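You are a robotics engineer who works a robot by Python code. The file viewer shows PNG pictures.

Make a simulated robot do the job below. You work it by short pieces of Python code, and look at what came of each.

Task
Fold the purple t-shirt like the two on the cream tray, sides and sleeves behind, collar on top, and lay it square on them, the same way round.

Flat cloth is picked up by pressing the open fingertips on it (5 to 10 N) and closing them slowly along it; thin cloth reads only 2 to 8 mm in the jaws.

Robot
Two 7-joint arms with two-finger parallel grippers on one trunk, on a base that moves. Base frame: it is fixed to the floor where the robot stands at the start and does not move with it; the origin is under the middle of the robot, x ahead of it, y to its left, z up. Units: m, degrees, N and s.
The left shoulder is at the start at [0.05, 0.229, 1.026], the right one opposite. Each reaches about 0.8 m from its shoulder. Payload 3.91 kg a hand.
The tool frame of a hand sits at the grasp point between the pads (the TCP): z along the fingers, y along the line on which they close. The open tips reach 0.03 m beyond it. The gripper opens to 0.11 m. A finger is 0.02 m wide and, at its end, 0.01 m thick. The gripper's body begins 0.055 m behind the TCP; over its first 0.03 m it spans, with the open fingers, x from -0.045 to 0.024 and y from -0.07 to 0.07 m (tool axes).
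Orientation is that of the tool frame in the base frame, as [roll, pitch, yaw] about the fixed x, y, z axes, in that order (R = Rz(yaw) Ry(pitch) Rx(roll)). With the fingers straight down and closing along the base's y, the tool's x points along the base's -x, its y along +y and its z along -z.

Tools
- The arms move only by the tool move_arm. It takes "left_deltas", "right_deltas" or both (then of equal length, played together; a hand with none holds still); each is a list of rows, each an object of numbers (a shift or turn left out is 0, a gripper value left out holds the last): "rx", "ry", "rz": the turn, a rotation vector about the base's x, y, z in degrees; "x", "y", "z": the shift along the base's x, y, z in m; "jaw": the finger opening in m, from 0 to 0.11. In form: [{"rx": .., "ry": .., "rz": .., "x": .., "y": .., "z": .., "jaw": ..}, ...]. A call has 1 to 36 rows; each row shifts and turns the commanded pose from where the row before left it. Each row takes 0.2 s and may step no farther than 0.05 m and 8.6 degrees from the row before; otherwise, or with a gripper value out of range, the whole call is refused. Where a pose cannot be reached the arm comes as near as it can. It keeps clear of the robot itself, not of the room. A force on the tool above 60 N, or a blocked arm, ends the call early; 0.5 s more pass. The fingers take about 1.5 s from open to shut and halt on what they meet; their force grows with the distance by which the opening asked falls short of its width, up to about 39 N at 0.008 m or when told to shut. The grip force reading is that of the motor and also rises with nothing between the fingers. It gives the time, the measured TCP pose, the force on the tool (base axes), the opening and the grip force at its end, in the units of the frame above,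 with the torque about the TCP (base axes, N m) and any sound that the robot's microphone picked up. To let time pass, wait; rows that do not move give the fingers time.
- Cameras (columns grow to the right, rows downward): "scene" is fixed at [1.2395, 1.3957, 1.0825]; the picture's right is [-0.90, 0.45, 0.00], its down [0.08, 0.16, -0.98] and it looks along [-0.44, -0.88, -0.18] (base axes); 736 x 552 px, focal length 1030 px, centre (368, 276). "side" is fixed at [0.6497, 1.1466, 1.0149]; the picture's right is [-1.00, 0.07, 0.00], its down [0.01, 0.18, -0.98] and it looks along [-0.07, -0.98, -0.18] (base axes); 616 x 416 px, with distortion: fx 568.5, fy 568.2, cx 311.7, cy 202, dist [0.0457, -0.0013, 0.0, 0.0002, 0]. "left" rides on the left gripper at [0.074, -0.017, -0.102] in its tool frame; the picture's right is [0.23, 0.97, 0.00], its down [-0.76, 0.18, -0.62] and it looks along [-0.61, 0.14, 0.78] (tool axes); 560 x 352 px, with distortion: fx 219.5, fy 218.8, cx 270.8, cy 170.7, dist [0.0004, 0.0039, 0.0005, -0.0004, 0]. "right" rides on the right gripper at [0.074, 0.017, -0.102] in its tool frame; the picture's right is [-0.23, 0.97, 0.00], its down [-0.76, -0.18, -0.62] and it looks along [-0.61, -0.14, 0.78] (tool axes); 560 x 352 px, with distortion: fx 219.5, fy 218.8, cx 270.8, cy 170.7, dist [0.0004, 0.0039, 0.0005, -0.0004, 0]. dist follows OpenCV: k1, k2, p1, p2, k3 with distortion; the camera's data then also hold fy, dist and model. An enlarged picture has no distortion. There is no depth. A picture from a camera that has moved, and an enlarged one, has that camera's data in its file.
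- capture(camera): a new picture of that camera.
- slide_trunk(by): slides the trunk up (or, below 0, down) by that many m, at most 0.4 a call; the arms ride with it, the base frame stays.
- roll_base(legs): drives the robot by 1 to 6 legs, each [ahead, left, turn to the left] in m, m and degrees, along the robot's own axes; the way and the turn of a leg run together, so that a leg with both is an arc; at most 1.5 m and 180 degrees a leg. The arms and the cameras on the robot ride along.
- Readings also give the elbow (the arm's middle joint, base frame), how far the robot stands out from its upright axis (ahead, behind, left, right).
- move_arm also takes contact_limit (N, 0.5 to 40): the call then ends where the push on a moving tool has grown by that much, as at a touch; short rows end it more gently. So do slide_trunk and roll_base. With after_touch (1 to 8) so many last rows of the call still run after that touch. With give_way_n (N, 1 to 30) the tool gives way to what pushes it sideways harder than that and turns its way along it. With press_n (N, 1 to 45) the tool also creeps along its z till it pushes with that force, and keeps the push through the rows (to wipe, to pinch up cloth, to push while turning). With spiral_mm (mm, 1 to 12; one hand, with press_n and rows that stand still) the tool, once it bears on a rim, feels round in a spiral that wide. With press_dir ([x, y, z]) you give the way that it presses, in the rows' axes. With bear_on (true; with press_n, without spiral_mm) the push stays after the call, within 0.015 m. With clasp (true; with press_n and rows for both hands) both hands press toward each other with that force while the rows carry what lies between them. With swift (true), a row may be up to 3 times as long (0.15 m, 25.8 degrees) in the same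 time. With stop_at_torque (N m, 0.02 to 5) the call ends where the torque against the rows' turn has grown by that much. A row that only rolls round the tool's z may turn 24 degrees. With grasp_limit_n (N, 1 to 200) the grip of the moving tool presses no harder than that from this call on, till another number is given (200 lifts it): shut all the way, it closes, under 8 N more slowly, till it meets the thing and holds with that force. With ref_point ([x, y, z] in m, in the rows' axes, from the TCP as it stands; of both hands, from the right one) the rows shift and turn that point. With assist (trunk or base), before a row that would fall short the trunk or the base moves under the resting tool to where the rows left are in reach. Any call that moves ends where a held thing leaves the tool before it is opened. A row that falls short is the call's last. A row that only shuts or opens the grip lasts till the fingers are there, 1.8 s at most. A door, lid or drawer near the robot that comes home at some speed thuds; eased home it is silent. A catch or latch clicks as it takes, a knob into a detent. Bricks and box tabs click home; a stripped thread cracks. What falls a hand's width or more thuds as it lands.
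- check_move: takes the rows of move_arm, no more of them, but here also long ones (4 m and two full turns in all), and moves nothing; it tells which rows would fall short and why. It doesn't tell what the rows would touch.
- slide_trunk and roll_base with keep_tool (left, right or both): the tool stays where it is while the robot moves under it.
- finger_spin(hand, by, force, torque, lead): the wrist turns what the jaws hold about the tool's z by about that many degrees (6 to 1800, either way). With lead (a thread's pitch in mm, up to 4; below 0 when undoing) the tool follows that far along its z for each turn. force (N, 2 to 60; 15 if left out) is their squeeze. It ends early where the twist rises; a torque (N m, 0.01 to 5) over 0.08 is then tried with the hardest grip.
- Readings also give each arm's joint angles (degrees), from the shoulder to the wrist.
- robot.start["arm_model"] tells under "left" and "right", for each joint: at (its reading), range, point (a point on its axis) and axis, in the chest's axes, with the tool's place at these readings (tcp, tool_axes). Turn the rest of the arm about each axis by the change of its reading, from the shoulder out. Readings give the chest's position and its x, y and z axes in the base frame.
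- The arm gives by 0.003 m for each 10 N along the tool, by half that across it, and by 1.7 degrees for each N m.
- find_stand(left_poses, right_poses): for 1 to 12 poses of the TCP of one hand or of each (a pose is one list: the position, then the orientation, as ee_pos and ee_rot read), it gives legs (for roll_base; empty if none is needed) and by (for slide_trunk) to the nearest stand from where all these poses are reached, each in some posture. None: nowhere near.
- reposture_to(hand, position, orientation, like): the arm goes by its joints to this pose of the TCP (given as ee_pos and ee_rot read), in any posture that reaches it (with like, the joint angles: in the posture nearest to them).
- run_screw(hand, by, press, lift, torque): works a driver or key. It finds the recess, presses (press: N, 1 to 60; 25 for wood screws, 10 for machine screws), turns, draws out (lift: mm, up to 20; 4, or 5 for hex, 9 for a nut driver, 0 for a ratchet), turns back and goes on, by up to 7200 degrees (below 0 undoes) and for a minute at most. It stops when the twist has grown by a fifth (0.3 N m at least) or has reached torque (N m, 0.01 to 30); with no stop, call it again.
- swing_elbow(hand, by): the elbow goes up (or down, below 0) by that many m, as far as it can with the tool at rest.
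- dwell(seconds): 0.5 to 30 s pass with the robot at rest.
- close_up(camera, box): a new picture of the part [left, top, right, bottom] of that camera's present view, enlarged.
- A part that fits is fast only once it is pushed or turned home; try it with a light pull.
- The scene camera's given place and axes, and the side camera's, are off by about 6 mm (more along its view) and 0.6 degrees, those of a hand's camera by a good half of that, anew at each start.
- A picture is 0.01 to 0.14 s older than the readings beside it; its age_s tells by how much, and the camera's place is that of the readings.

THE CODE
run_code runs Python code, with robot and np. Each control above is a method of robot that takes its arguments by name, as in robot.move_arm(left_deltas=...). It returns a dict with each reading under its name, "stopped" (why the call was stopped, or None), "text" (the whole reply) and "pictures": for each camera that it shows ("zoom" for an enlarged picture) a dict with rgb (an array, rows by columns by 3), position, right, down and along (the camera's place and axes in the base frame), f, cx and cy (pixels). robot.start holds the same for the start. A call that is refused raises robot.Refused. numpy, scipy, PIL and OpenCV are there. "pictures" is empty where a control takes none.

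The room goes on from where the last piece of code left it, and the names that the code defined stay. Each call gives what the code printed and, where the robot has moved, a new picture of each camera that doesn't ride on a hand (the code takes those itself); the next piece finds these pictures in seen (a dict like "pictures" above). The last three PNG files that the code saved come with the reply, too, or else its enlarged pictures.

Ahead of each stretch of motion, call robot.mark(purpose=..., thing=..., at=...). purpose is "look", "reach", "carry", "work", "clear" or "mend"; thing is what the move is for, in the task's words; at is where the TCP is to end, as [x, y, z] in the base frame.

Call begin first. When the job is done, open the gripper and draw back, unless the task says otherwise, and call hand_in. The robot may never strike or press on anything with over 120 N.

Request:
begin()

```text
The code runs in /workdir/runs/start0.
time: 0.0
left_ee_pos: [0.4157, 0.2405, 0.9208]
left_ee_rot: [179.9, 0.0, -179.4]
left_contact_force: [0.0, 0.0, 0.0]
left_wrist_torque: [0.0, 0.0, 0.0]
left_grip_width: 0.1098
left_finger_force: 0.1
left_joint angles: [101.4, 56.3, -88.1, 111.7, 100.2, -98.3, 56.9]
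left_elbow: [0.235, 0.476, 1.065]
right_ee_pos: [0.39, -0.1448, 1.0096]
right_ee_rot: [-179.8, 0.3, -179.7]
right_contact_force: [0.0, 0.0, 0.0]
right_wrist_torque: [0.0, 0.0, 0.0]
right_grip_width: 0.1098
right_finger_force: 0.1
right_joint angles: [119.3, 40.3, -92.7, 108.3, -64.0, 98.4, -111.0]
right_elbow: [0.2679, -0.414, 1.147]
trunk travel left (down, up): [-0.246, 0.257]
robot x, y, heading: [-0.0016, -0.0001, 0.1]
stands out: [0.46, 0.3, 0.54, 0.48]
chest position: [0.0002, -0.0, 1.0265]
chest axes: [[1.0, 0.0, 0.0], [0.0, 1.0, 0.0], [0.0, 0.0, 1.0]]
at 0 s; pictures: scene, side
```

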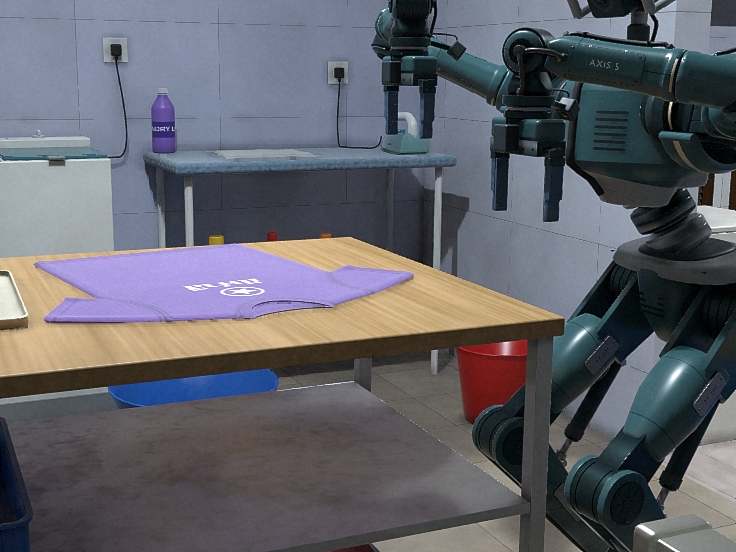

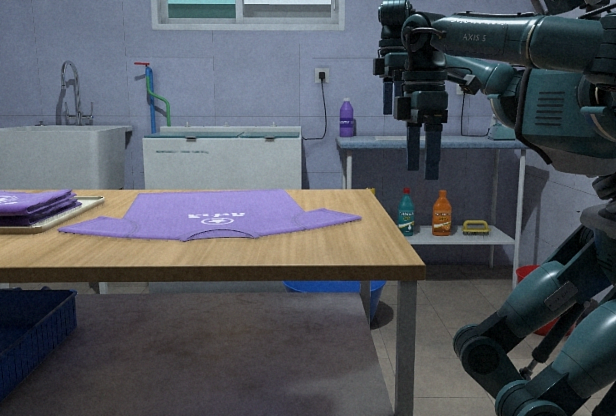

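```python
import numpy as np, json
from PIL import Image
print(robot.start.keys())
for k,v in robot.start.items():
    if k not in('pictures','text'): print(k,v)
P={}
for c in ['scene','side','left','right']:
    r=robot.capture(camera=c)
    p=r['pictures'][c]; P[c]=p
    print(c,{k:v for k,v in p.items() if k!='rgb'})
for c in ['left','right']:
    Image.fromarray(P[c]['rgb']).resize((1120,704),Image.LANCZOS).save(c+'0.png')
```

```text
dict_keys(['stopped', 'text', 'time', 'left_ee_pos', 'left_ee_rot', 'left_contact_force', 'left_wrist_torque', 'left_grip_width', 'left_finger_force', 'left_joint angles', 'left_elbow', 'right_ee_pos', 'right_ee_rot', 'right_contact_force', 'right_wrist_torque', 'right_grip_width', 'right_finger_force', 'right_joint angles', 'right_elbow', 'trunk travel left (down, up)', 'robot x, y, heading', 'stands out', 'chest position', 'chest axes', 'pictures', 'arm_model'])
stopped None
time 0.0
left_ee_pos [0.4157, 0.2405, 0.9208]
left_ee_rot [179.9, 0.0, -179.4]
left_contact_force [0.0, 0.0, 0.0]
left_wrist_torque [0.0, 0.0, 0.0]
left_grip_width 0.1098
left_finger_force 0.1
left_joint angles [101.4, 56.3, -88.1, 111.7, 100.2, -98.3, 56.9]
left_elbow [0.235, 0.476, 1.065]
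right_ee_pos [0.39, -0.1448, 1.0096]
right_ee_rot [-179.8, 0.3, -179.7]
right_contact_force [0.0, 0.0, 0.0]
right_wrist_torque [0.0, 0.0, 0.0]
right_grip_width 0.1098
right_finger_force 0.1
right_joint angles [119.3, 40.3, -92.7, 108.3, -64.0, 98.4, -111.0]
right_elbow [0.2679, -0.414, 1.147]
trunk travel left (down, up) [-0.246, 0.257]
robot x, y, heading [-0.0016, -0.0001, 0.1]
stands out [0.46, 0.3, 0.54, 0.48]
chest position [0.0002, -0.0, 1.0265]
chest axes [[1.0, 0.0, 0.0], [0.0, 1.0, 0.0], [0.0, 0.0, 1.0]]
arm_model {'left': {'at': [101.43, 56.26, -88.07, 111.74, 100.19, -98.3, 56.89], 'range': [[-66.0, 170.0], [-23.0, 147.0], [-147.0, 147.0], [2.0, 144.0], [-164.0, 164.0], [-115.0, 115.0], [-172.0, 172.0]], 'point': [[0.05, 0.1646, 0.0], [0.05, 0.229, 0.0], [0.1006, 0.3063, 0.0102], [0.2349, 0.4757, 0.0381], [0.3037, 0.4079, 0.0553], [0.4157, 0.2399, 0.0844], [0.4156, 0.24, 0.0294]], 'axis': [[0.0, -1.0, 0.0], [-0.1981, 0.0, 0.9802], [-0.5445, -0.8315, -0.11], [0.2254, -0.0187, -0.9741], [-0.5487, 0.8237, -0.1428], [-0.8322, -0.5545, -0.0004], [0.0005, -0.0014, 1.0]], 'slides': [False, False, False, False, False, False, False], 'tcp': [0.4156, 0.2402, -0.1056], 'tool_axes': [[-1.0, -0.0098, 0.0005], [-0.0098, 1.0, 0.0014], [-0.0005, 0.0014, -1.0]]}, 'right': {'at': [119.26, 40.33, -92.68, 108.28, -64.01, 98.41, -110.98], 'range': [[-66.0, 170.0], [-23.0, 147.0], [-147.0, 147.0], [2.0, 144.0], [-164.0, 164.0], [-115.0, 115.0], [-172.0, 172.0]], 'point': [[0.05, -0.1646, 0.0], [0.05, -0.229, 0.0], [0.1118, -0.2892, 0.0346], [0.2679, -0.4144, 0.121], [0.3177, -0.333, 0.1437], [0.3888, -0.1441, 0.1731], [0.3892, -0.1444, 0.1181]], 'axis': [[0.0, -1.0, 0.0], [0.4887, 0.0, -0.8724], [0.665, -0.6472, 0.3726], [-0.4618, 0.0357, 0.8863], [0.3487, 0.926, 0.1444], [-0.9354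, 0.3534, -0.0072], [0.006, -0.0042, -1.0]], 'slides': [False, False, False, False, False, False, False], 'tcp': [0.39, -0.1449, -0.0169], 'tool_axes': [[-1.0, -0.0049, -0.006], [-0.0049, 1.0, -0.0043], [0.006, -0.0042, -1.0]]}}
scene {'position': array([1.2395, 1.3957, 1.0825]), 'right': array([-0.8952,  0.4457,  0.    ]), 'down': array([ 0.0813,  0.1634, -0.9832]), 'along': array([-0.4383, -0.8801, -0.1825]), 'f': 1030.0, 'cx': 368.0, 'cy': 276.0, 'age_s': 0.02}
side {'position': array([0.6497, 1.1466, 1.0149]), 'right': array([-0.9977,  0.0677,  0.    ]), 'down': array([ 0.012 ,  0.1766, -0.9842]), 'along': array([-0.0666, -0.982 , -0.177 ]), 'f': 568.5, 'cx': 311.7, 'cy': 202.0, 'fy': 568.2, 'dist': array([ 0.0457, -0.0013,  0.    ,  0.0002,  0.    ]), 'model': 'radial', 'age_s': 0.019}
left {'position': array([0.3419, 0.2218, 1.0224]), 'right': array([-0.2368,  0.9716,  0.0027]), 'down': array([0.76  , 0.1835, 0.6235]), 'along': array([ 0.6052,  0.1497, -0.7818]), 'f': 219.5, 'cx': 270.8, 'cy': 170.7, 'fy': 218.8, 'dist': array([ 0.0004,  0.0039,  0.0005, -0.0004,  0.    ]), 'model': 'radial', 'age_s': 0.027}
right {'position': array([ 0.3153, -0.1278,  1.1107]), 'right': array([ 0.2224,  0.9749, -0.0015]), 'down': array([ 0.7585, -0.1721,  0.6285]), 'along': array([ 0.6126, -0.1409, -0.7778]), 'f': 219.5, 'cx': 270.8, 'cy': 170.7, 'fy': 218.8, 'dist': array([ 0.0004,  0.0039,  0.0005, -0.0004,  0.    ]), 'model': 'radial', 'age_s': 0.033}
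at 0 s; pictures: left0.png, right0.png
```

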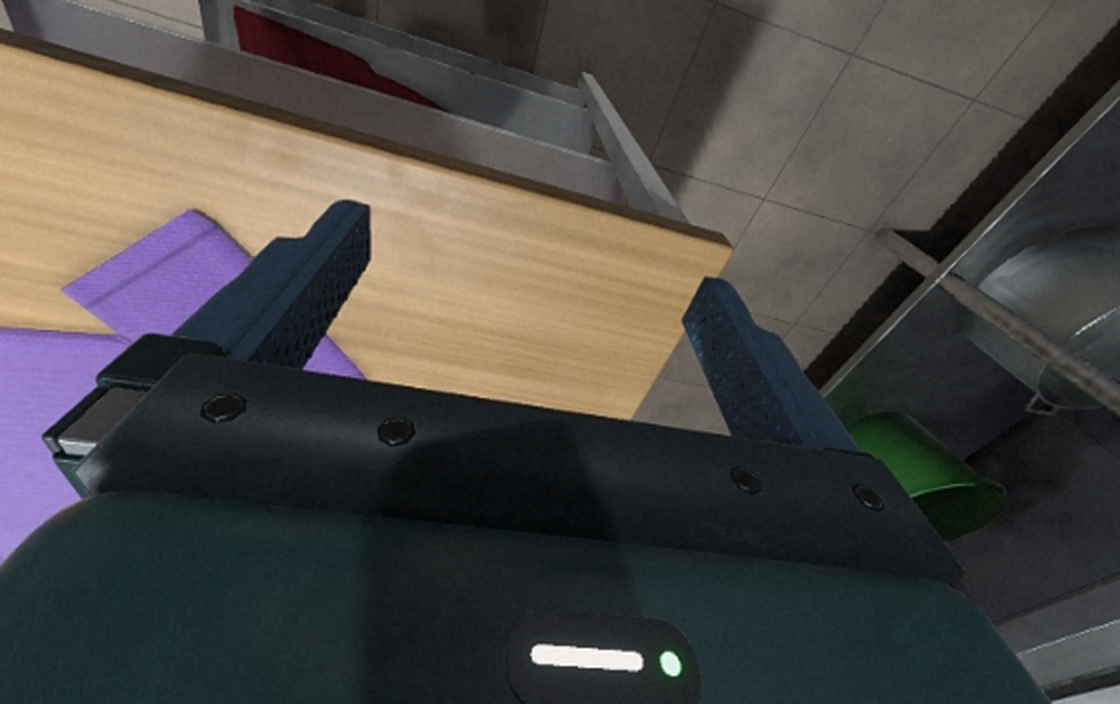

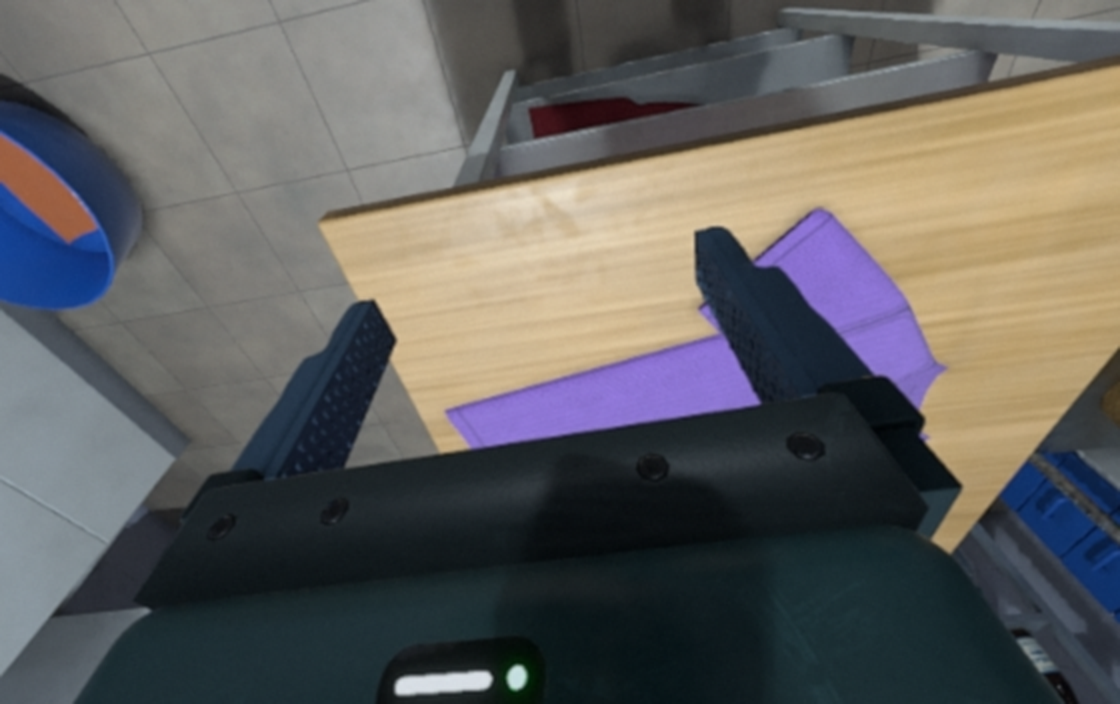

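```python
def zoom(cam,box,name):
    r=robot.close_up(camera=cam,box=box); p=r['pictures']['zoom']
    Image.fromarray(p['rgb']).save(name+'.png'); print(name,p['rgb'].shape,{k:v for k,v in p.items() if k!='rgb'}); return p
Z={}
Z['a']=zoom('side',[0,160,130,250],'za')
Z['b']=zoom('side',[40,150,400,290],'zb')
Z['c']=zoom('scene',[0,200,440,360],'zc')
```

```text
za (417, 616, 3) {'position': array([0.6497, 1.1466, 1.0149]), 'right': array([-0.9977,  0.0677,  0.    ]), 'down': array([ 0.012 ,  0.1766, -0.9842]), 'along': array([-0.0666, -0.982 , -0.177 ]), 'f': 2647.7, 'cx': 1445.7, 'cy': 194.6, 'age_s': 0.019}
zb (417, 616, 3) {'position': array([0.6497, 1.1466, 1.0149]), 'right': array([-0.9977,  0.0677,  0.    ]), 'down': array([ 0.012 ,  0.1766, -0.9842]), 'along': array([-0.0666, -0.982 , -0.177 ]), 'f': 980.1, 'cx': 463.8, 'cy': 177.6, 'age_s': 0.019}
zc (552, 736, 3) {'position': array([1.2395, 1.3957, 1.0825]), 'right': array([-0.8952,  0.4457,  0.    ]), 'down': array([ 0.0813,  0.1634, -0.9832]), 'along': array([-0.4383, -0.8801, -0.1825]), 'f': 1723.0, 'cx': 615.6, 'cy': 269.3, 'age_s': 0.02}
at 0 s; pictures: za.png, zb.png, zc.png
```

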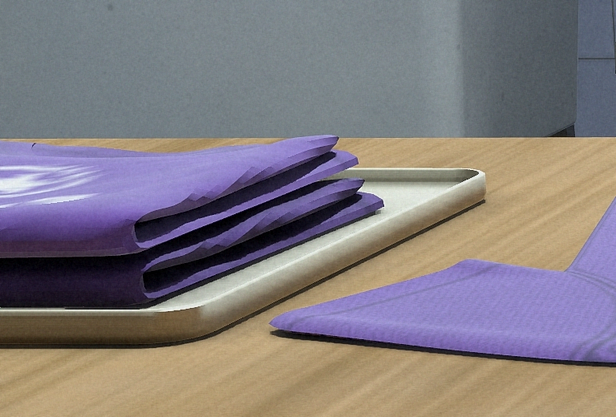

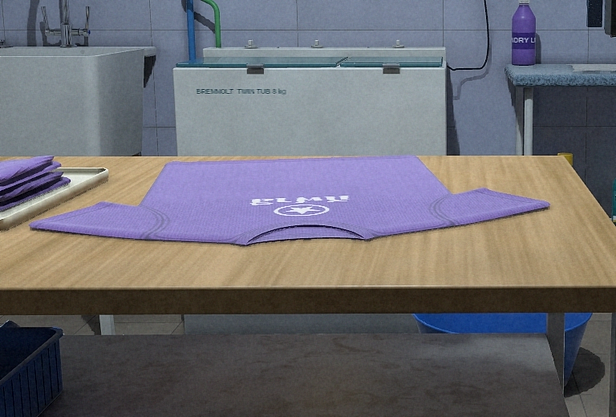

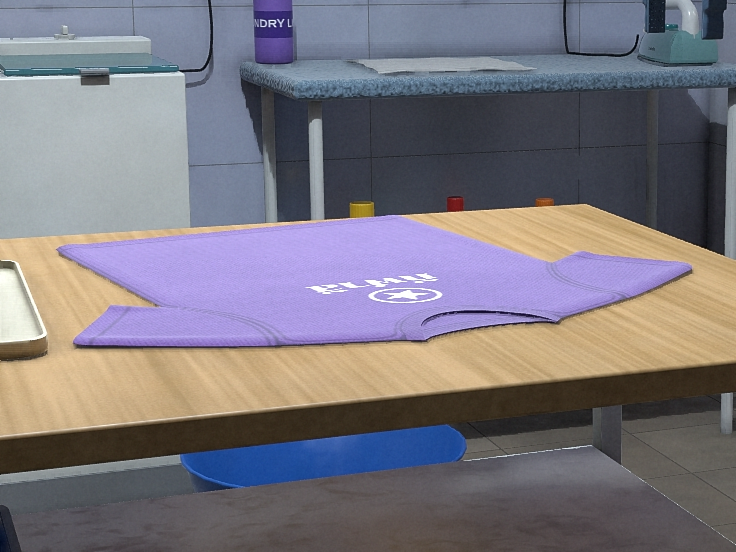

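```python
import cv2
def ray(p,u,v):
    fy=p.get('fy',p['f'])
    if 'dist' in p:
        K=np.array([[p['f'],0,p['cx']],[0,fy,p['cy']],[0,0,1]])
        x,y=cv2.undistortPoints(np.array([[[u,v]]],float),K,np.array(p['dist'],float))[0,0]
    else: x,y=(u-p['cx'])/p['f'],(v-p['cy'])/fy
    d=np.array(p['along'])+x*np.array(p['right'])+y*np.array(p['down'])
    return np.array(p['position'],float),d/np.linalg.norm(d)
def onz(p,u,v,z):
    o,d=ray(p,u,v); return o+d*(z-o[2])/d[2]
def tri(*obs):
    A=np.zeros((3,3));b=np.zeros(3);rs=[]
    for p,u,v in obs:
        o,d=ray(p,u,v);M=np.eye(3)-np.outer(d,d);A+=M;b+=M@o;rs.append((o,M))
    X=np.linalg.solve(A,b)
    return X,[round(float(np.linalg.norm(M@(X-o))),4) for o,M in rs]
def proj(p,X):
    X=np.atleast_2d(X)-np.array(p['position'])
    x=X@np.array(p['right']);y=X@np.array(p['down']);z=X@np.array(p['along'])
    x=x/z;y=y/z
    if 'dist' in p:
        k1,k2,p1,p2,k3=p['dist'];r2=x*x+y*y;s=1+k1*r2+k2*r2**2+k3*r2**3
        x,y=x*s+2*p1*x*y+p2*(r2+2*x*x),y*s+p1*(r2+2*y*y)+2*p2*x*y
    return np.stack([p['f']*x+p['cx'],p.get('fy',p['f'])*y+p['cy']],1),z
np.set_printoptions(precision=4,suppress=True)
a,b,c=Z['a'],Z['b'],Z['c']
L,R=P['left'],P['right']
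print('near sleeve top',tri((b,550,205),(c,692,267),(L,96,105),(R,410,104.5)))
print('near sleeve under',tri((b,483,189),(c,583,252),(L,31,145),(R,350,154)))
print('far sleeve top',tri((b,30,226),(c,74,343)))
print('far sleeve under',tri((b,104,203),(c,110,306)))
print('hem near',tri((b,416,156),(c,397,215),(R,223,205.5)))
print('hem far',tri((b,169,162),(c,57,248)))
print('collar near',tri((b,372,238),(c,559,321),(R,473,184)))
print('collar far',tri((b,243,244),(c,425,339)))
print('table +y corner',tri((P['side'],426,266),(P['scene'],564,319),(L,367,123)))
print('table -y corner',tri((P['side'],371,189),(P['scene'],352,237),(R,159.5,110.5)))
```

```text
near sleeve top (array([0.4837, 0.05  , 0.7891]), [0.0092, 0.0116, 0.0082, 0.0057])
near sleeve under (array([ 0.5538, -0.0382,  0.7932]), [0.0103, 0.0118, 0.0087, 0.006])
far sleeve top (array([1.0424, 0.0961, 0.7866]), [0.0077, 0.0077])
far sleeve under (array([ 0.9961, -0.0126,  0.7894]), [0.0085, 0.0085])
hem near (array([ 0.6343, -0.3092,  0.7962]), [0.0149, 0.0165, 0.0042])
hem far (array([ 0.99  , -0.3217,  0.7884]), [0.009, 0.009])
collar near (array([0.6828, 0.1896, 0.7902]), [0.0099, 0.0068, 0.004])
collar far (array([0.8026, 0.1976, 0.7871]), [0.0067, 0.0067])
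table +y corner (array([0.4327, 0.3583, 0.7821]), [0.0066, 0.0095, 0.0047])
table -y corner (array([ 0.4066, -0.3246,  0.7932]), [0.0168, 0.0124, 0.0059])
at 0 s; pictures: none, as the robot has not moved
```

```python
Z['d']=zoom('scene',[20,220,240,340],'zd')
Z['e']=zoom('scene',[210,220,430,340],'ze')
Z['f']=zoom('side',[0,175,105,240],'zf')
```

```text
zd (552, 736, 3) {'position': array([1.2395, 1.3957, 1.0825]), 'right': array([-0.8952,  0.4457,  0.    ]), 'down': array([ 0.0813,  0.1634, -0.9832]), 'along': array([-0.4383, -0.8801, -0.1825]), 'f': 3446.0, 'cx': 1164.2, 'cy': 262.6, 'age_s': 0.02}
ze (552, 736, 3) {'position': array([1.2395, 1.3957, 1.0825]), 'right': array([-0.8952,  0.4457,  0.    ]), 'down': array([ 0.0813,  0.1634, -0.9832]), 'along': array([-0.4383, -0.8801, -0.1825]), 'f': 3446.0, 'cx': 528.6, 'cy': 262.6, 'age_s': 0.02}
zf (417, 616, 3) {'position': array([0.6497, 1.1466, 1.0149]), 'right': array([-0.9977,  0.0677,  0.    ]), 'down': array([ 0.012 ,  0.1766, -0.9842]), 'along': array([-0.0666, -0.982 , -0.177 ]), 'f': 3426.0, 'cx': 1854.4, 'cy': 175.2, 'age_s': 0.019}
at 0 s; pictures: zd.png, ze.png, zf.png
```

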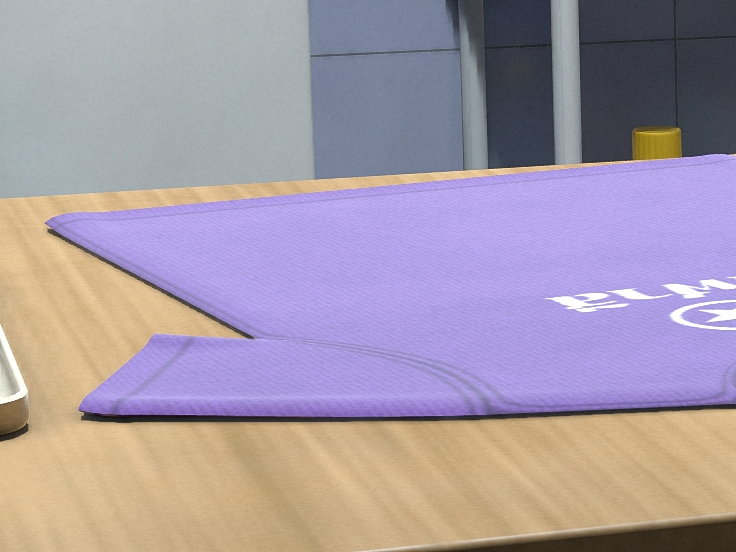

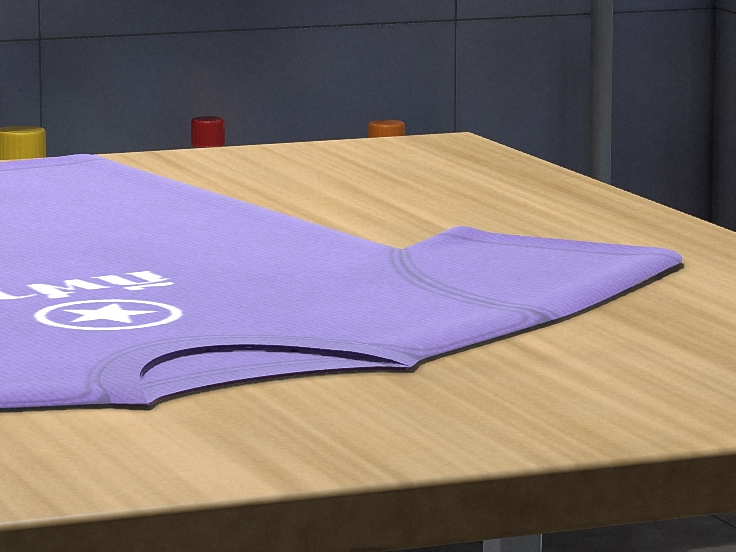

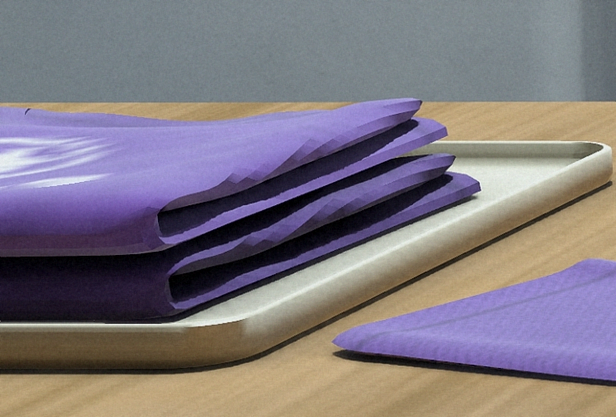

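```python
Z['g']=zoom('right',[330,80,500,240],'zg')
Z['h']=zoom('right',[140,90,310,240],'zh')
Z['i']=zoom('left',[0,80,200,220],'zi')
```

```text
zg (350, 560, 3) {'position': array([ 0.3153, -0.1278,  1.1107]), 'right': array([ 0.2224,  0.9749, -0.0015]), 'down': array([ 0.7585, -0.1721,  0.6285]), 'along': array([ 0.6126, -0.1409, -0.7778]), 'f': 478.6, 'cx': -33.7, 'cy': 198.4, 'age_s': 0.033}
zh (350, 560, 3) {'position': array([ 0.3153, -0.1278,  1.1107]), 'right': array([ 0.2224,  0.9749, -0.0015]), 'down': array([ 0.7585, -0.1721,  0.6285]), 'along': array([ 0.6126, -0.1409, -0.7778]), 'f': 510.5, 'cx': 386.2, 'cy': 188.3, 'age_s': 0.033}
zi (350, 560, 3) {'position': array([0.3419, 0.2218, 1.0224]), 'right': array([-0.2368,  0.9716,  0.0027]), 'down': array([0.76  , 0.1835, 0.6235]), 'along': array([ 0.6052,  0.1497, -0.7818]), 'f': 547.0, 'cx': 701.9, 'cy': 226.8, 'age_s': 0.027}
at 0 s; pictures: zg.png, zh.png, zi.png
```

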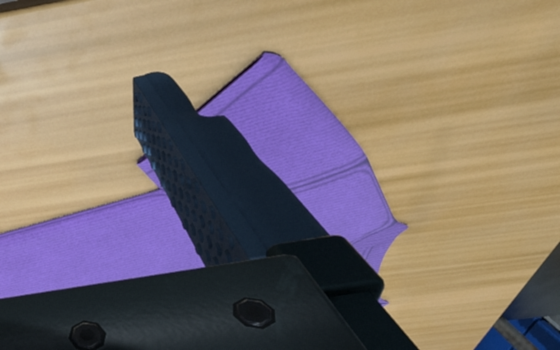

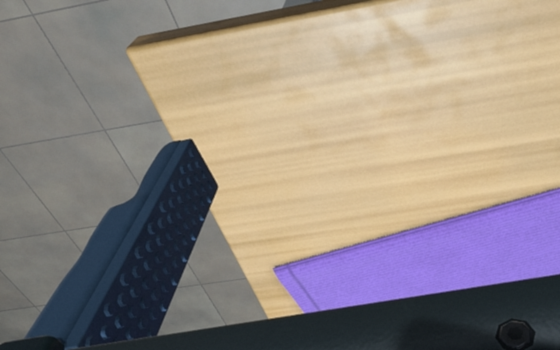

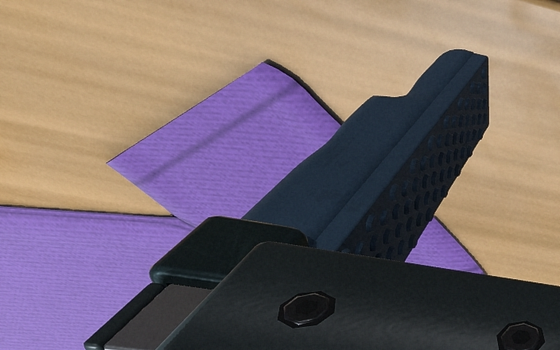

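```python
Z['j']=zoom('side',[50,170,220,260],'zj')
Z['k']=zoom('side',[205,170,385,260],'zk')
Z['l']=zoom('side',[330,180,450,290],'zl')
```

```text
zj (417, 616, 3) {'position': array([0.6497, 1.1466, 1.0149]), 'right': array([-0.9977,  0.0677,  0.    ]), 'down': array([ 0.012 ,  0.1766, -0.9842]), 'along': array([-0.0666, -0.982 , -0.177 ]), 'f': 2087.3, 'cx': 952.0, 'cy': 160.7, 'age_s': 0.019}
zk (417, 616, 3) {'position': array([0.6497, 1.1466, 1.0149]), 'right': array([-0.9977,  0.0677,  0.    ]), 'down': array([ 0.012 ,  0.1766, -0.9842]), 'along': array([-0.0666, -0.982 , -0.177 ]), 'f': 1948.0, 'cx': 364.9, 'cy': 163.9, 'age_s': 0.019}
zl (417, 616, 3) {'position': array([0.6497, 1.1466, 1.0149]), 'right': array([-0.9977,  0.0677,  0.    ]), 'down': array([ 0.012 ,  0.1766, -0.9842]), 'along': array([-0.0666, -0.982 , -0.177 ]), 'f': 2155.6, 'cx': 11.8, 'cy': 83.4, 'age_s': 0.019}
at 0 s; pictures: zj.png, zk.png, zl.png
```

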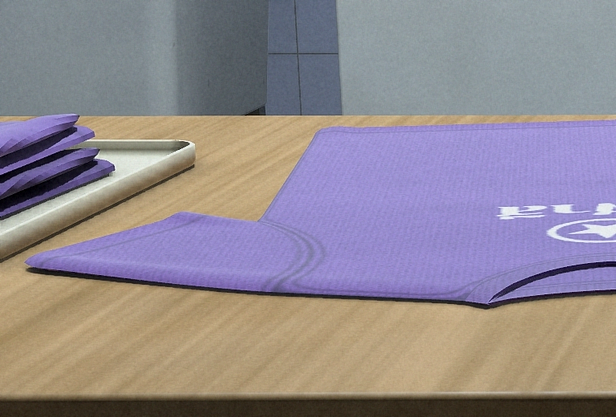

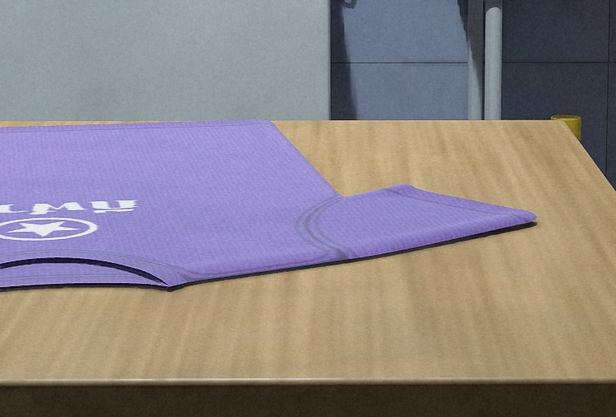

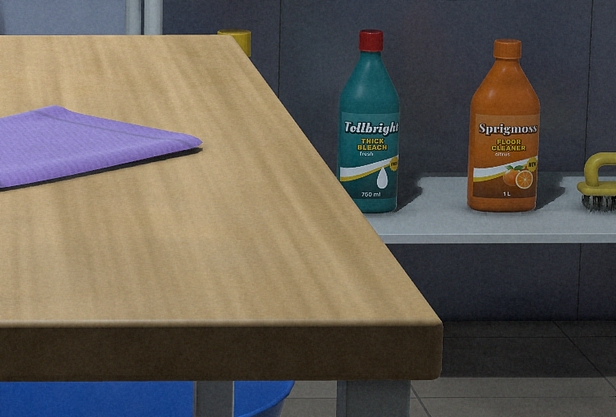

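```python
from scipy.optimize import least_squares
from scipy.spatial.transform import Rotation as Rot
def corr(p,d):
    q=dict(p);Rm=Rot.from_rotvec(d[3:]).as_matrix()
    q['position']=np.array(p['position'])+d[:3]
    for k in('right','down','along'):
        v=np.array(p[k],float);q[k]=Rm@v/np.linalg.norm(v)
    return q
camof={'a':'side','b':'side','f':'side','j':'side','k':'side','l':'side','c':'scene','d':'scene','e':'scene','g':'right','h':'right','i':'left'}
for c in P: Z[c]=P[c];camof[c]=c
OB={'ns_top':(0.004,[('k',537,217),('e',683,259),('g',272,52),('i',266,61)]),
'ns_und':(0.006,[('k',403,185),('e',461,227),('g',137,162),('i',107,162)]),
'n_pit':(0.006,[('k',343,197),('e',403,249),('i',173,216)]),
'n_hem':(0.006,[('k',270,121),('e',92,154),('h',274,268)]),
'n_col':(0.004,[('k',171,286),('e',414,367),('g',408,226)]),
'f_col':(0.004,[('j',488,303),('e',150,403),('g',388,302)]),
'n_sh':(0.004,[('k',347,259),('e',545,320),('g',367,157)]),
'fs_top':(0.004,[('j',25,263),('d',79,408)]),
'fs_und':(0.006,[('j',178,212),('d',154,334)]),
'f_pit':(0.006,[('j',261,220),('d',254,338)]),
'f_hem':(0.006,[('j',318,129),('d',48,220)]),
'f_sh':(0.004,[('j',283,291),('d',483,414)]),
'star':(0.007,[('k',42,229),('e',109,314)]),
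'tc_p':(0.0,[('l',442,321),('scene',564.5,319),('left',367,123)]),
'tc_m':(0.0,[('l',232,35),('e',468,132),('h',127,49)])}
cams=['scene','side','left','right'];names=list(OB)
def unpack(x):
    return {c:x[6*i:6*i+6] for i,c in enumerate(cams)},x[24],x[25:].reshape(-1,2)
def res(x):
    D,zt,XY=unpack(x);r=[]
    for n,xy in zip(names,XY):
        dz,obs=OB[n];X=np.array([*xy,zt+dz])
        for k,u,v in obs:
            p=corr(Z[k],D[camof[k]]);uv,z=proj(p,X)
            r+=list((uv[0]-[u,v])/p['f']*z[0]/0.0012)
    for c in cams:
        s=(0.005,0.5) if c in('scene','side') else (0.003,0.3)
        r+=list(D[c][:3]/s[0])+list(D[c][3:]/np.radians(s[1]))
    return np.array(r)
x0=np.concatenate([np.zeros(24),[0.785]]+[tri(*[(Z[k],u,v) for k,u,v in OB[n][1]])[0][:2] for n in names])
s=least_squares(res,x0,loss='soft_l1');D,zt,XY=unpack(s.x)
print('cost',s.cost,'zt',zt)
for c in cams: print(c,D[c][:3],np.degrees(D[c][3:]))
S=dict(zip(names,XY))
for n in names: print(n,S[n])
print(np.round(res(s.x),1))
f=corr(Z['f'],D['side'])
for n,u,v,z in[('tray near corner top',245,321,.02),('tray far corner top',612,146,.02),('tray near bot',240,362,0),('stack fold low',170,318,.005),('stack far low',480,190,.012),('fold top',155,245,.035),('top collar',422,101,.06),('collar mark',27,112,.055),('print',15,155,.055)]:
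    print(n,onz(f,u,v,zt+z))
```

```text
cost 31.870584563681586 zt 0.7775576844495593
scene [-0.0008  0.0008  0.002 ] [0.945  0.2837 0.0689]
side [-0.0017 -0.0002 -0.0007] [0.1044 0.0155 0.8049]
left [ 0.0075 -0.0009  0.    ] [-0.0435 -0.1725 -0.2916]
right [-0.0025  0.0007 -0.0004] [-0.086   0.0488 -0.041 ]
ns_top [0.4891 0.0519]
ns_und [ 0.5616 -0.0393]
n_pit [ 0.5969 -0.0195]
n_hem [ 0.642  -0.3123]
n_col [0.693  0.2028]
f_col [0.808  0.2189]
n_sh [0.6036 0.1444]
fs_top [1.0471 0.1268]
fs_und [1.0028 0.0276]
f_pit [0.9616 0.028 ]
f_hem [ 0.9984 -0.2564]
f_sh [0.9106 0.1817]
star [0.7714 0.074 ]
tc_p [0.4411 0.3632]
tc_m [ 0.4143 -0.334 ]
[ 0.4  1.1 -0.1 -0.  -0.9 -0.   0.6  0.1 -0.9  1.1 -3.   1.8  1.4 -1.3
 -0.7 -1.9  1.5 -1.6 -0.3 -1.7  0.3  0.9 -0.4 -0.9  1.6 -0.1 -0.1  0.9
  0.4  0.2 -0.6  0.2  0.1 -0.   0.2  0.3 -0.4  0.4 -0.  -0.3 -0.1 -0.5
  1.6 -0.2 -0.1  1.5  0.5  0.3 -0.4  1.1  1.2  2.4 -0.9  2.4 -1.1 -1.5
  0.9 -1.8  0.2  0.8 -0.2 -0.2 -1.2 -1.5  1.  -1.6 -0.4 -0.7  0.4 -0.3
  0.2  0.3  0.3 -0.3 -0.4  0.4 -0.3  0.2 -0.3  0.6 -0.1 -0.7 -0.2  0.2
  0.4  1.9  0.6  0.1 -0.3 -0.  -0.1  0.2  0.   1.6  2.5 -0.3  0.  -0.1
 -0.6 -1.  -0.8  0.2 -0.1 -0.3  0.2 -0.1]
tray near corner top [1.0567 0.1654 0.7976]
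tray far corner top [ 1.0408 -0.1283  0.7976]
tray near bot [1.0734 0.1311 0.7776]
stack fold low [1.1097 0.092  0.7826]
stack far low [ 1.0745 -0.0838  0.7896]
fold top [1.0964 0.1278 0.8126]
top collar [1.0564 0.0161 0.8376]
collar mark [1.1896 0.0009 0.8326]
print [1.1548 0.0847 0.8326]
at 0 s; pictures: none, as the robot has not moved
```

```python
Z['m']=zoom('scene',[440,330,736,552],'zm')
Z['n']=zoom('side',[380,250,616,416],'zn')
def Rtool(yaw,tilt=0,axis=(0,1,0)):
    R0=Rot.from_euler('z',yaw,degrees=True)*Rot.from_matrix(np.diag([-1.,1,-1]))
    return Rot.from_rotvec(np.radians(tilt)*np.array(axis,float))*R0
def pose(p,R): return list(map(float,p))+list(map(float,R.as_euler('xyz',degrees=True)))
for x in (0.70,0.75,0.8,0.85,0.9):
    r=robot.find_stand(left_poses=[pose([x-0.06,0.156,0.81],Rtool(-82))],right_poses=[pose([x,-0.28,0.81],Rtool(-82))])
    print(x,r['text'])
```

```text
zm (552, 736, 3) {'position': array([1.2395, 1.3957, 1.0825]), 'right': array([-0.8952,  0.4457,  0.    ]), 'down': array([ 0.0813,  0.1634, -0.9832]), 'along': array([-0.4383, -0.8801, -0.1825]), 'f': 2561.2, 'cx': -179.0, 'cy': -134.3, 'age_s': 0.02}
zn (417, 616, 3) {'position': array([0.6497, 1.1466, 1.0149]), 'right': array([-0.9977,  0.0677,  0.    ]), 'down': array([ 0.012 ,  0.1766, -0.9842]), 'along': array([-0.0666, -0.982 , -0.177 ]), 'f': 1435.2, 'cx': -156.8, 'cy': -119.9, 'age_s': 0.019}
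0.7 legs: [[0.15, 0.15, 0.0]]
by: 0.0
0.75 legs: [[0.6, -0.6, 0.0], [0.0, 0.0, 30.0]]
by: 0.0
0.8 legs: [[0.6, -0.6, 0.0], [0.0, 0.0, 30.0]]
by: 0.0
0.85 legs: [[0.675, -0.6, 0.0], [0.0, 0.0, 30.0]]
by: 0.0
0.9 legs: [[0.75, -0.6, 0.0], [0.0, 0.0, 30.0]]
by: 0.0
at 0 s; pictures: scene, side, zm.png, zn.png
```

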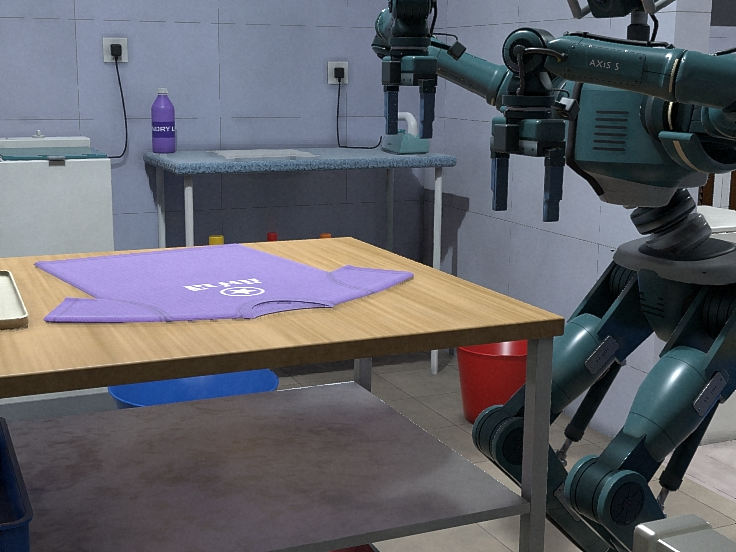

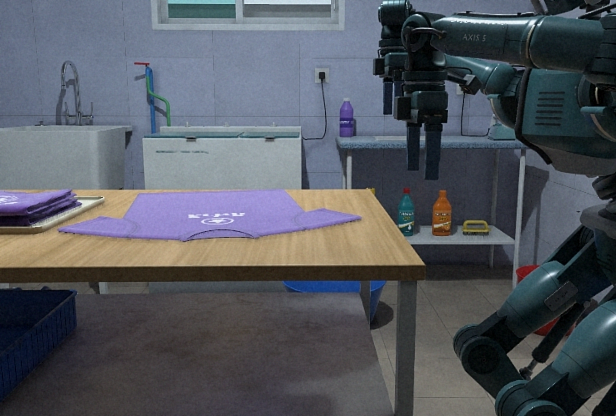

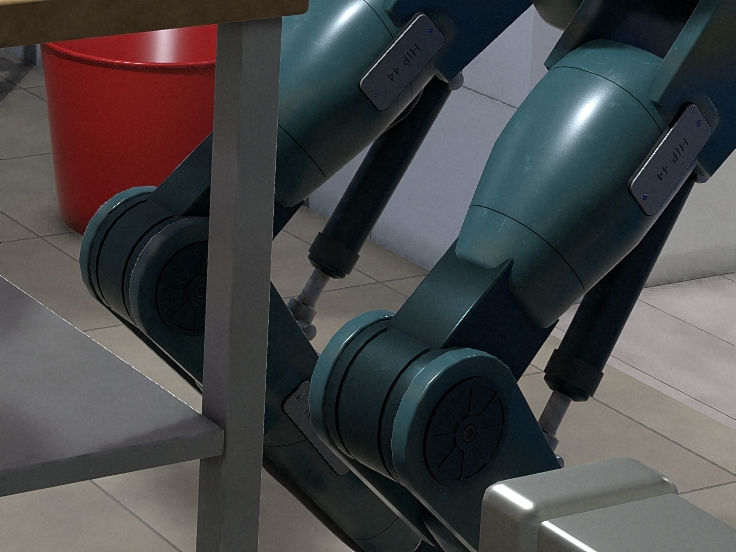

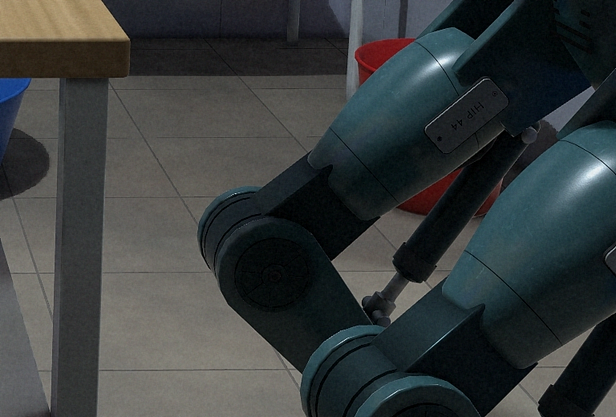

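```python
m=corr(Z['m'],D['scene']);n=corr(Z['n'],D['side']);sc=corr(P['scene'],D['scene']);sd=corr(P['side'],D['side'])
print('r knee inner centre',tri((m,201,291),(n,277,273)))
K=tri((m,201,291),(n,277,273))[0]
o,d=ray(n,216,262);print('front of disc',o+d*(K[1]-o[1])/d[1])
print('leg top +y',tri((m,283,17),(n,108,79)))
o,d=ray(m,224,430);print('shelf corner',o+d*(0.33-o[1])/d[1])
o,d=ray(sc,356,381);print('shelf far corner',o+d*(-0.29-o[1])/d[1])
o,d=ray(sd,359,293);print('shelf far corner',o+d*(-0.29-o[1])/d[1])
for u,v in[(482,490),(630,458),(540,520)]:
    for z in (0.3,0.5,0.6,0.7): print(u,v,z,onz(m,u,v,z))
# where can the robot stand
for name,pl,pr,yaw in[('+y',[1.29,-0.05,1.0],[1.11,-0.05,1.0],-90),('+y',[1.29,0.05,1.0],[1.11,0.05,1.0],-90),('+y',[1.29,0.1,1.0],[1.11,0.1,1.0],-90),('+y',[1.29,-0.12,1.0],[1.11,-0.12,1.0],-90)]:
    for tilt in (0,45,80):
        Rr=Rtool(yaw-90,-tilt,(1,0,0))
        r=robot.find_stand(left_poses=[pose(pl,Rr)],right_poses=[pose(pr,Rr)])
        print(pl,tilt,r['text'].replace('\n',' '))
```

```text
r knee inner centre (array([ 0.1683, -0.1026,  0.4031]), [0.0011, 0.0011])
front of disc [ 0.2279 -0.1026  0.4168]
leg top +y (array([0.4515, 0.3564, 0.7523]), [0.0007, 0.0007])
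shelf corner [0.4578 0.33   0.5164]
shelf far corner [ 0.4193 -0.29    0.509 ]
shelf far corner [ 0.4448 -0.29    0.5057]
482 490 0.3 [0.0538 0.0874 0.3   ]
482 490 0.5 [0.3559 0.4211 0.5   ]
482 490 0.6 [0.5069 0.588  0.6   ]
482 490 0.7 [0.658  0.7549 0.7   ]
630 458 0.3 [-0.0818  0.0909  0.3   ]
630 458 0.5 [0.2549 0.4237 0.5   ]
630 458 0.6 [0.4232 0.5902 0.6   ]
630 458 0.7 [0.5915 0.7566 0.7   ]
540 520 0.3 [0.0495 0.1422 0.3   ]
540 520 0.5 [0.3527 0.462  0.5   ]
540 520 0.6 [0.5043 0.6219 0.6   ]
540 520 0.7 [0.6559 0.7818 0.7   ]
[1.29, -0.05, 1.0] 0 legs: None by: None
[1.29, -0.05, 1.0] 45 legs: [[1.2, 0.675, 0.0], [0.0, 0.0, -90.0]] by: 0.1
[1.29, -0.05, 1.0] 80 legs: [[1.2, 0.675, 0.0], [0.0, 0.0, -90.0]] by: 0.0
[1.29, 0.05, 1.0] 0 legs: None by: None
[1.29, 0.05, 1.0] 45 legs: [[1.125, 0.675, 0.0], [0.0, 0.0, -90.0]] by: 0.1
[1.29, 0.05, 1.0] 80 legs: [[1.05, 0.675, 0.0], [0.0, 0.0, -60.0]] by: 0.0
[1.29, 0.1, 1.0] 0 legs: [[1.2, 0.675, 0.0], [0.0, 0.0, -90.0]] by: 0.1
[1.29, 0.1, 1.0] 45 legs: [[1.05, 0.675, 0.0], [0.0, 0.0, -90.0]] by: 0.1
[1.29, 0.1, 1.0] 80 legs: [[0.9, 0.675, 0.0], [0.0, 0.0, -60.0]] by: 0.0
[1.29, -0.12, 1.0] 0 legs: [[1.2, -0.6, 0.0], [0.0, 0.0, 90.0]] by: 0.1
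[1.29, -0.12, 1.0] 45 legs: None by: None
[1.29, -0.12, 1.0] 80 legs: [[1.2, 0.675, 0.0], [0.0, 0.0, -90.0]] by: 0.0
at 0 s; pictures: scene, side
```

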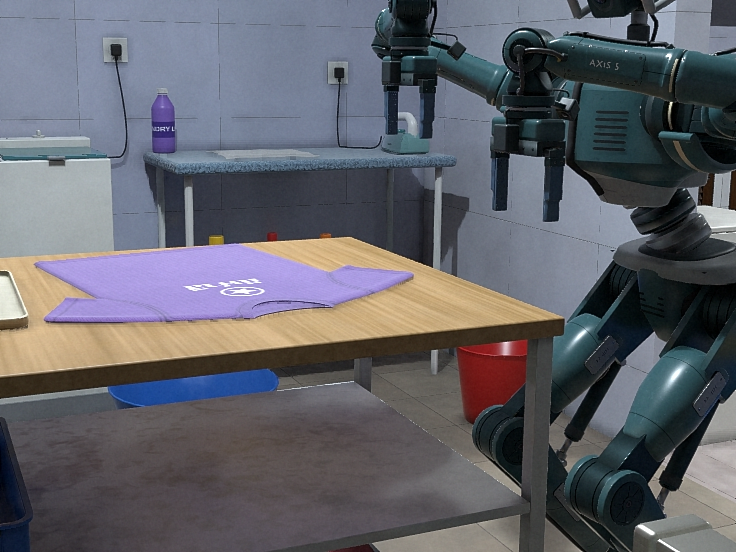

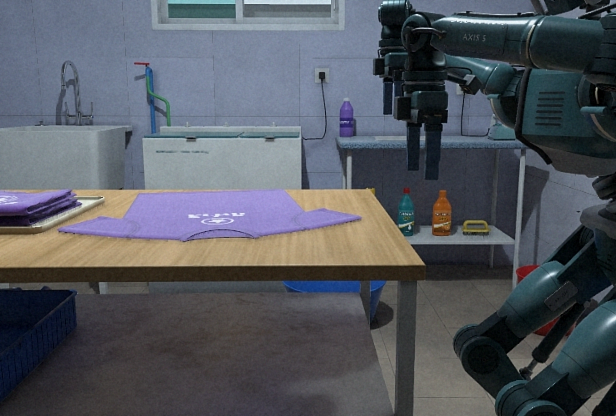

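```python
print('+y edge',[onz(sd,u,v,zt) for u,v in[(426,266),(0,266.5)]],[onz(sc,u,v,zt) for u,v in[(564,319),(0,378)]])
print('-y edge',[onz(sd,u,v,zt) for u,v in[(371,189),(0,190)]])
AM=robot.start['arm_model']
def fk(hand,q):
    m=AM[hand];Rm=np.eye(3);t=np.zeros(3);pts=[]
    for i in range(7):
        a=np.array(m['axis'][i]);a/=np.linalg.norm(a);p=np.array(m['point'][i])
        pts.append(Rm@p+t)
        Ri=Rot.from_rotvec(a*np.radians(q[i]-m['at'][i])).as_matrix()
        t=t+Rm@(p-Ri@p);Rm=Rm@Ri
    return Rm@np.array(m['tcp'])+t,Rm@np.array(m['tool_axes']).T,pts
def ik(hand,p,Rt,q0,base=(0,0,0),cz=1.0265):
    Rb=Rot.from_euler('z',base[2],degrees=True)
    pc=Rb.inv().apply(np.array(p)-[base[0],base[1],cz]);Rc=(Rb.inv()*Rt).as_matrix()
    lo,hi=np.array(AM[hand]['range']).T
    def r(q):
        x,Rm,_=fk(hand,q)
        return np.concatenate([(x-pc)*1000,Rot.from_matrix(Rc.T@Rm).as_rotvec()*300,(q-q0)*0.01])
    s=least_squares(r,np.clip(q0,lo+2.1,hi-2.1),bounds=(lo+2,hi-2))
    return s.x,np.linalg.norm(s.fun[:3]),np.degrees(np.linalg.norm(s.fun[3:6])/300)
HC={}
for h in('left','right'):
    Rt=Rot.from_euler('xyz',robot.start[h+'_ee_rot'],degrees=True)
    HC[h]={k:Rt.inv().apply(P[h][k]) for k in('right','down','along')}
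    HC[h]['position']=Rt.inv().apply(np.array(P[h]['position'])-robot.start[h+'_ee_pos'])
def handcam(h,p,Rt):
    q=dict(P[h])
    for k in('right','down','along'): q[k]=Rt.apply(HC[h][k])
    q['position']=np.array(p)+Rt.apply(HC[h]['position']);return q
ST=np.array([[1.08,-0.13,.83],[1.08,0.14,.83],[1.33,0.14,.83],[1.33,-0.13,.83]])
for h,p,yaw,tilt in[('left',[0.66,0.17,1.0],-82,0),('left',[0.66,0.17,1.05],-82,20),('left',[0.70,0.17,1.05],-82,30),('left',[0.66,0.17,1.05],-45,30),('left',[0.66,0.17,1.05],0,40),('right',[0.68,-0.22,1.05],-40,20),('right',[0.68,-0.22,1.05],-20,35),('right',[0.70,-0.2,1.08],0,35)]:
    print(h,p,yaw,tilt,np.round(proj(handcam(h,p,Rtool(yaw,tilt)),ST)[0]).tolist())
for b in[(0.15,-0.06,0),(0.15,-0.075,0),(0.15,-0.1,0),(0.15,-0.08,4)]:
  for h,p in[('left',[0.647,0.14,0.81]),('right',[0.708,-0.28,0.81])]:
    print(b,h,ik(h,p,Rtool(-82),np.array(AM[h]['at']),b))
```

```text
+y edge [array([0.4418, 0.3679, 0.7776]), array([1.0476, 0.3351, 0.7776])] [array([0.443 , 0.3643, 0.7776]), array([1.1241, 0.341 , 0.7776])]
-y edge [array([ 0.41  , -0.3392,  0.7776]), array([ 1.3758, -0.3695,  0.7776])]
left [0.66, 0.17, 1.0] -82 0 [[389.0, 265.0], [497.0, 189.0], [591.0, 223.0], [466.0, 283.0]]
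left [0.66, 0.17, 1.05] -82 20 [[431.0, 319.0], [590.0, 253.0], [834.0, 371.0], [550.0, 388.0]]
left [0.7, 0.17, 1.05] -82 30 [[437.0, 357.0], [643.0, 302.0], [1309.0, 654.0], [605.0, 486.0]]
left [0.66, 0.17, 1.05] -45 30 [[269.0, 384.0], [404.0, 369.0], [468.0, 494.0], [322.0, 482.0]]
left [0.66, 0.17, 1.05] 0 40 [[-50.0, 460.0], [179.0, 449.0], [136.0, 665.0], [-154.0, 754.0]]
right [0.68, -0.22, 1.05] -40 20 [[573.0, 249.0], [1397.0, 52.0], [2036.0, 407.0], [702.0, 364.0]]
right [0.68, -0.22, 1.05] -20 35 [[516.0, 386.0], [1016.0, 401.0], [1662.0, 997.0], [638.0, 599.0]]
right [0.7, -0.2, 1.08] 0 35 [[370.0, 365.0], [553.0, 359.0], [586.0, 521.0], [395.0, 502.0]]
(0.15, -0.06, 0) left (array([ 89.7821,  41.8175, -94.4269,  93.0638,  89.5914, -85.4465,
       -30.7203]), np.float64(0.0021896105637475025), np.float64(0.0003983764041320864))
(0.15, -0.06, 0) right (array([  98.2439,   34.1884, -108.9771,   74.8791,  -79.4896,   78.0988,
        -59.5499]), np.float64(0.0009247602562228294), np.float64(0.00023403267860478636))
(0.15, -0.075, 0) left (array([ 89.8225,  43.8288, -94.4833,  93.2616,  89.6083, -85.4119,
       -32.5357]), np.float64(0.002202732677631195), np.float64(0.00040581823913553213))
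(0.15, -0.075, 0) right (array([  98.19  ,   32.4015, -108.9017,   74.7146,  -79.3108,   77.9973,
        -57.9675]), np.float64(0.0009560644095255894), np.float64(0.00024097670640088124))
(0.15, -0.1, 0) left (array([ 89.8878,  47.0391, -94.5745,  93.2836,  89.6554, -85.3585,
       -35.7276]), np.float64(0.0022417077492713744), np.float64(0.00041988660797864834))
(0.15, -0.1, 0) right (array([  98.0801,   29.2766, -108.7792,   74.1062,  -78.955 ,   77.854 ,
        -55.5178]), np.float64(0.0010121065466165546), np.float64(0.00025120872610472474))
(0.15, -0.08, 4) left (array([ 89.6505,  37.9705, -94.2423,  88.7551,  89.8199, -85.541 ,
       -35.1873]), np.float64(0.0024753333398519974), np.float64(0.00043063380822726114))
(0.15, -0.08, 4) right (array([  99.046 ,   38.6767, -109.3954,   79.884 ,  -80.458 ,   77.8721,
        -55.016 ]), np.float64(0.0009147851531644397), np.float64(0.0002688101684291287))
at 0 s; pictures: none, as the robot has not moved
```

```python
for h,p,yaw,tilt in[('left',[0.66,0.17,1.0],-82,-10),('left',[0.66,0.17,1.0],-82,-25),('left',[0.66,0.17,1.05],-82,-25),('left',[0.70,0.17,1.05],-82,-35),('left',[0.66,0.17,1.05],-45,-30),('left',[0.66,0.17,1.05],0,-40),('right',[0.68,-0.22,1.05],-40,-20),('right',[0.68,-0.22,1.05],-20,-35),('right',[0.70,-0.2,1.08],0,-35),('right',[0.66,-0.2,1.04],-30,-35),('right',[0.66,-0.2,1.04],-50,-30)]:
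    print(h,p,yaw,tilt,np.round(proj(handcam(h,p,Rtool(yaw,tilt)),ST)[0]).tolist())
for y in(-0.05,-0.1,-0.15):
    print(robot.find_stand(left_poses=[pose([0.74,0.229+y,0.81],Rtool(-82))],right_poses=[pose([0.74,-0.229+y,0.81],Rtool(-82))])['text'])
```

```text
left [0.66, 0.17, 1.0] -82 -10 [[366.0, 237.0], [453.0, 158.0], [522.0, 179.0], [430.0, 242.0]]
left [0.66, 0.17, 1.0] -82 -25 [[334.0, 204.0], [399.0, 124.0], [448.0, 133.0], [383.0, 197.0]]
left [0.66, 0.17, 1.05] -82 -25 [[324.0, 191.0], [383.0, 112.0], [432.0, 123.0], [374.0, 187.0]]
left [0.7, 0.17, 1.05] -82 -35 [[293.0, 177.0], [342.0, 92.0], [389.0, 101.0], [340.0, 167.0]]
left [0.66, 0.17, 1.05] -45 -30 [[231.0, 183.0], [312.0, 144.0], [332.0, 169.0], [269.0, 197.0]]
left [0.66, 0.17, 1.05] 0 -40 [[134.0, 92.0], [244.0, 116.0], [240.0, 144.0], [165.0, 129.0]]
right [0.68, -0.22, 1.05] -40 -20 [[410.0, 107.0], [585.0, -37.0], [568.0, 58.0], [442.0, 143.0]]
right [0.68, -0.22, 1.05] -20 -35 [[349.0, 101.0], [482.0, 26.0], [448.0, 91.0], [359.0, 135.0]]
right [0.7, -0.2, 1.08] 0 -35 [[313.0, 110.0], [429.0, 85.0], [393.0, 131.0], [313.0, 147.0]]
right [0.66, -0.2, 1.04] -30 -35 [[357.0, 99.0], [489.0, -1.0], [465.0, 67.0], [375.0, 127.0]]
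right [0.66, -0.2, 1.04] -50 -30 [[394.0, 74.0], [546.0, -111.0], [542.0, -14.0], [431.0, 98.0]]
legs: [[0.15, 0.15, 0.0]]
by: 0.0
legs: [[0.525, -0.6, 0.0], [0.0, 0.0, 15.0]]
by: 0.0
legs: [[0.6, -0.6, 0.0], [0.0, 0.0, 15.0]]
by: 0.0
at 0 s; pictures: scene, side
```

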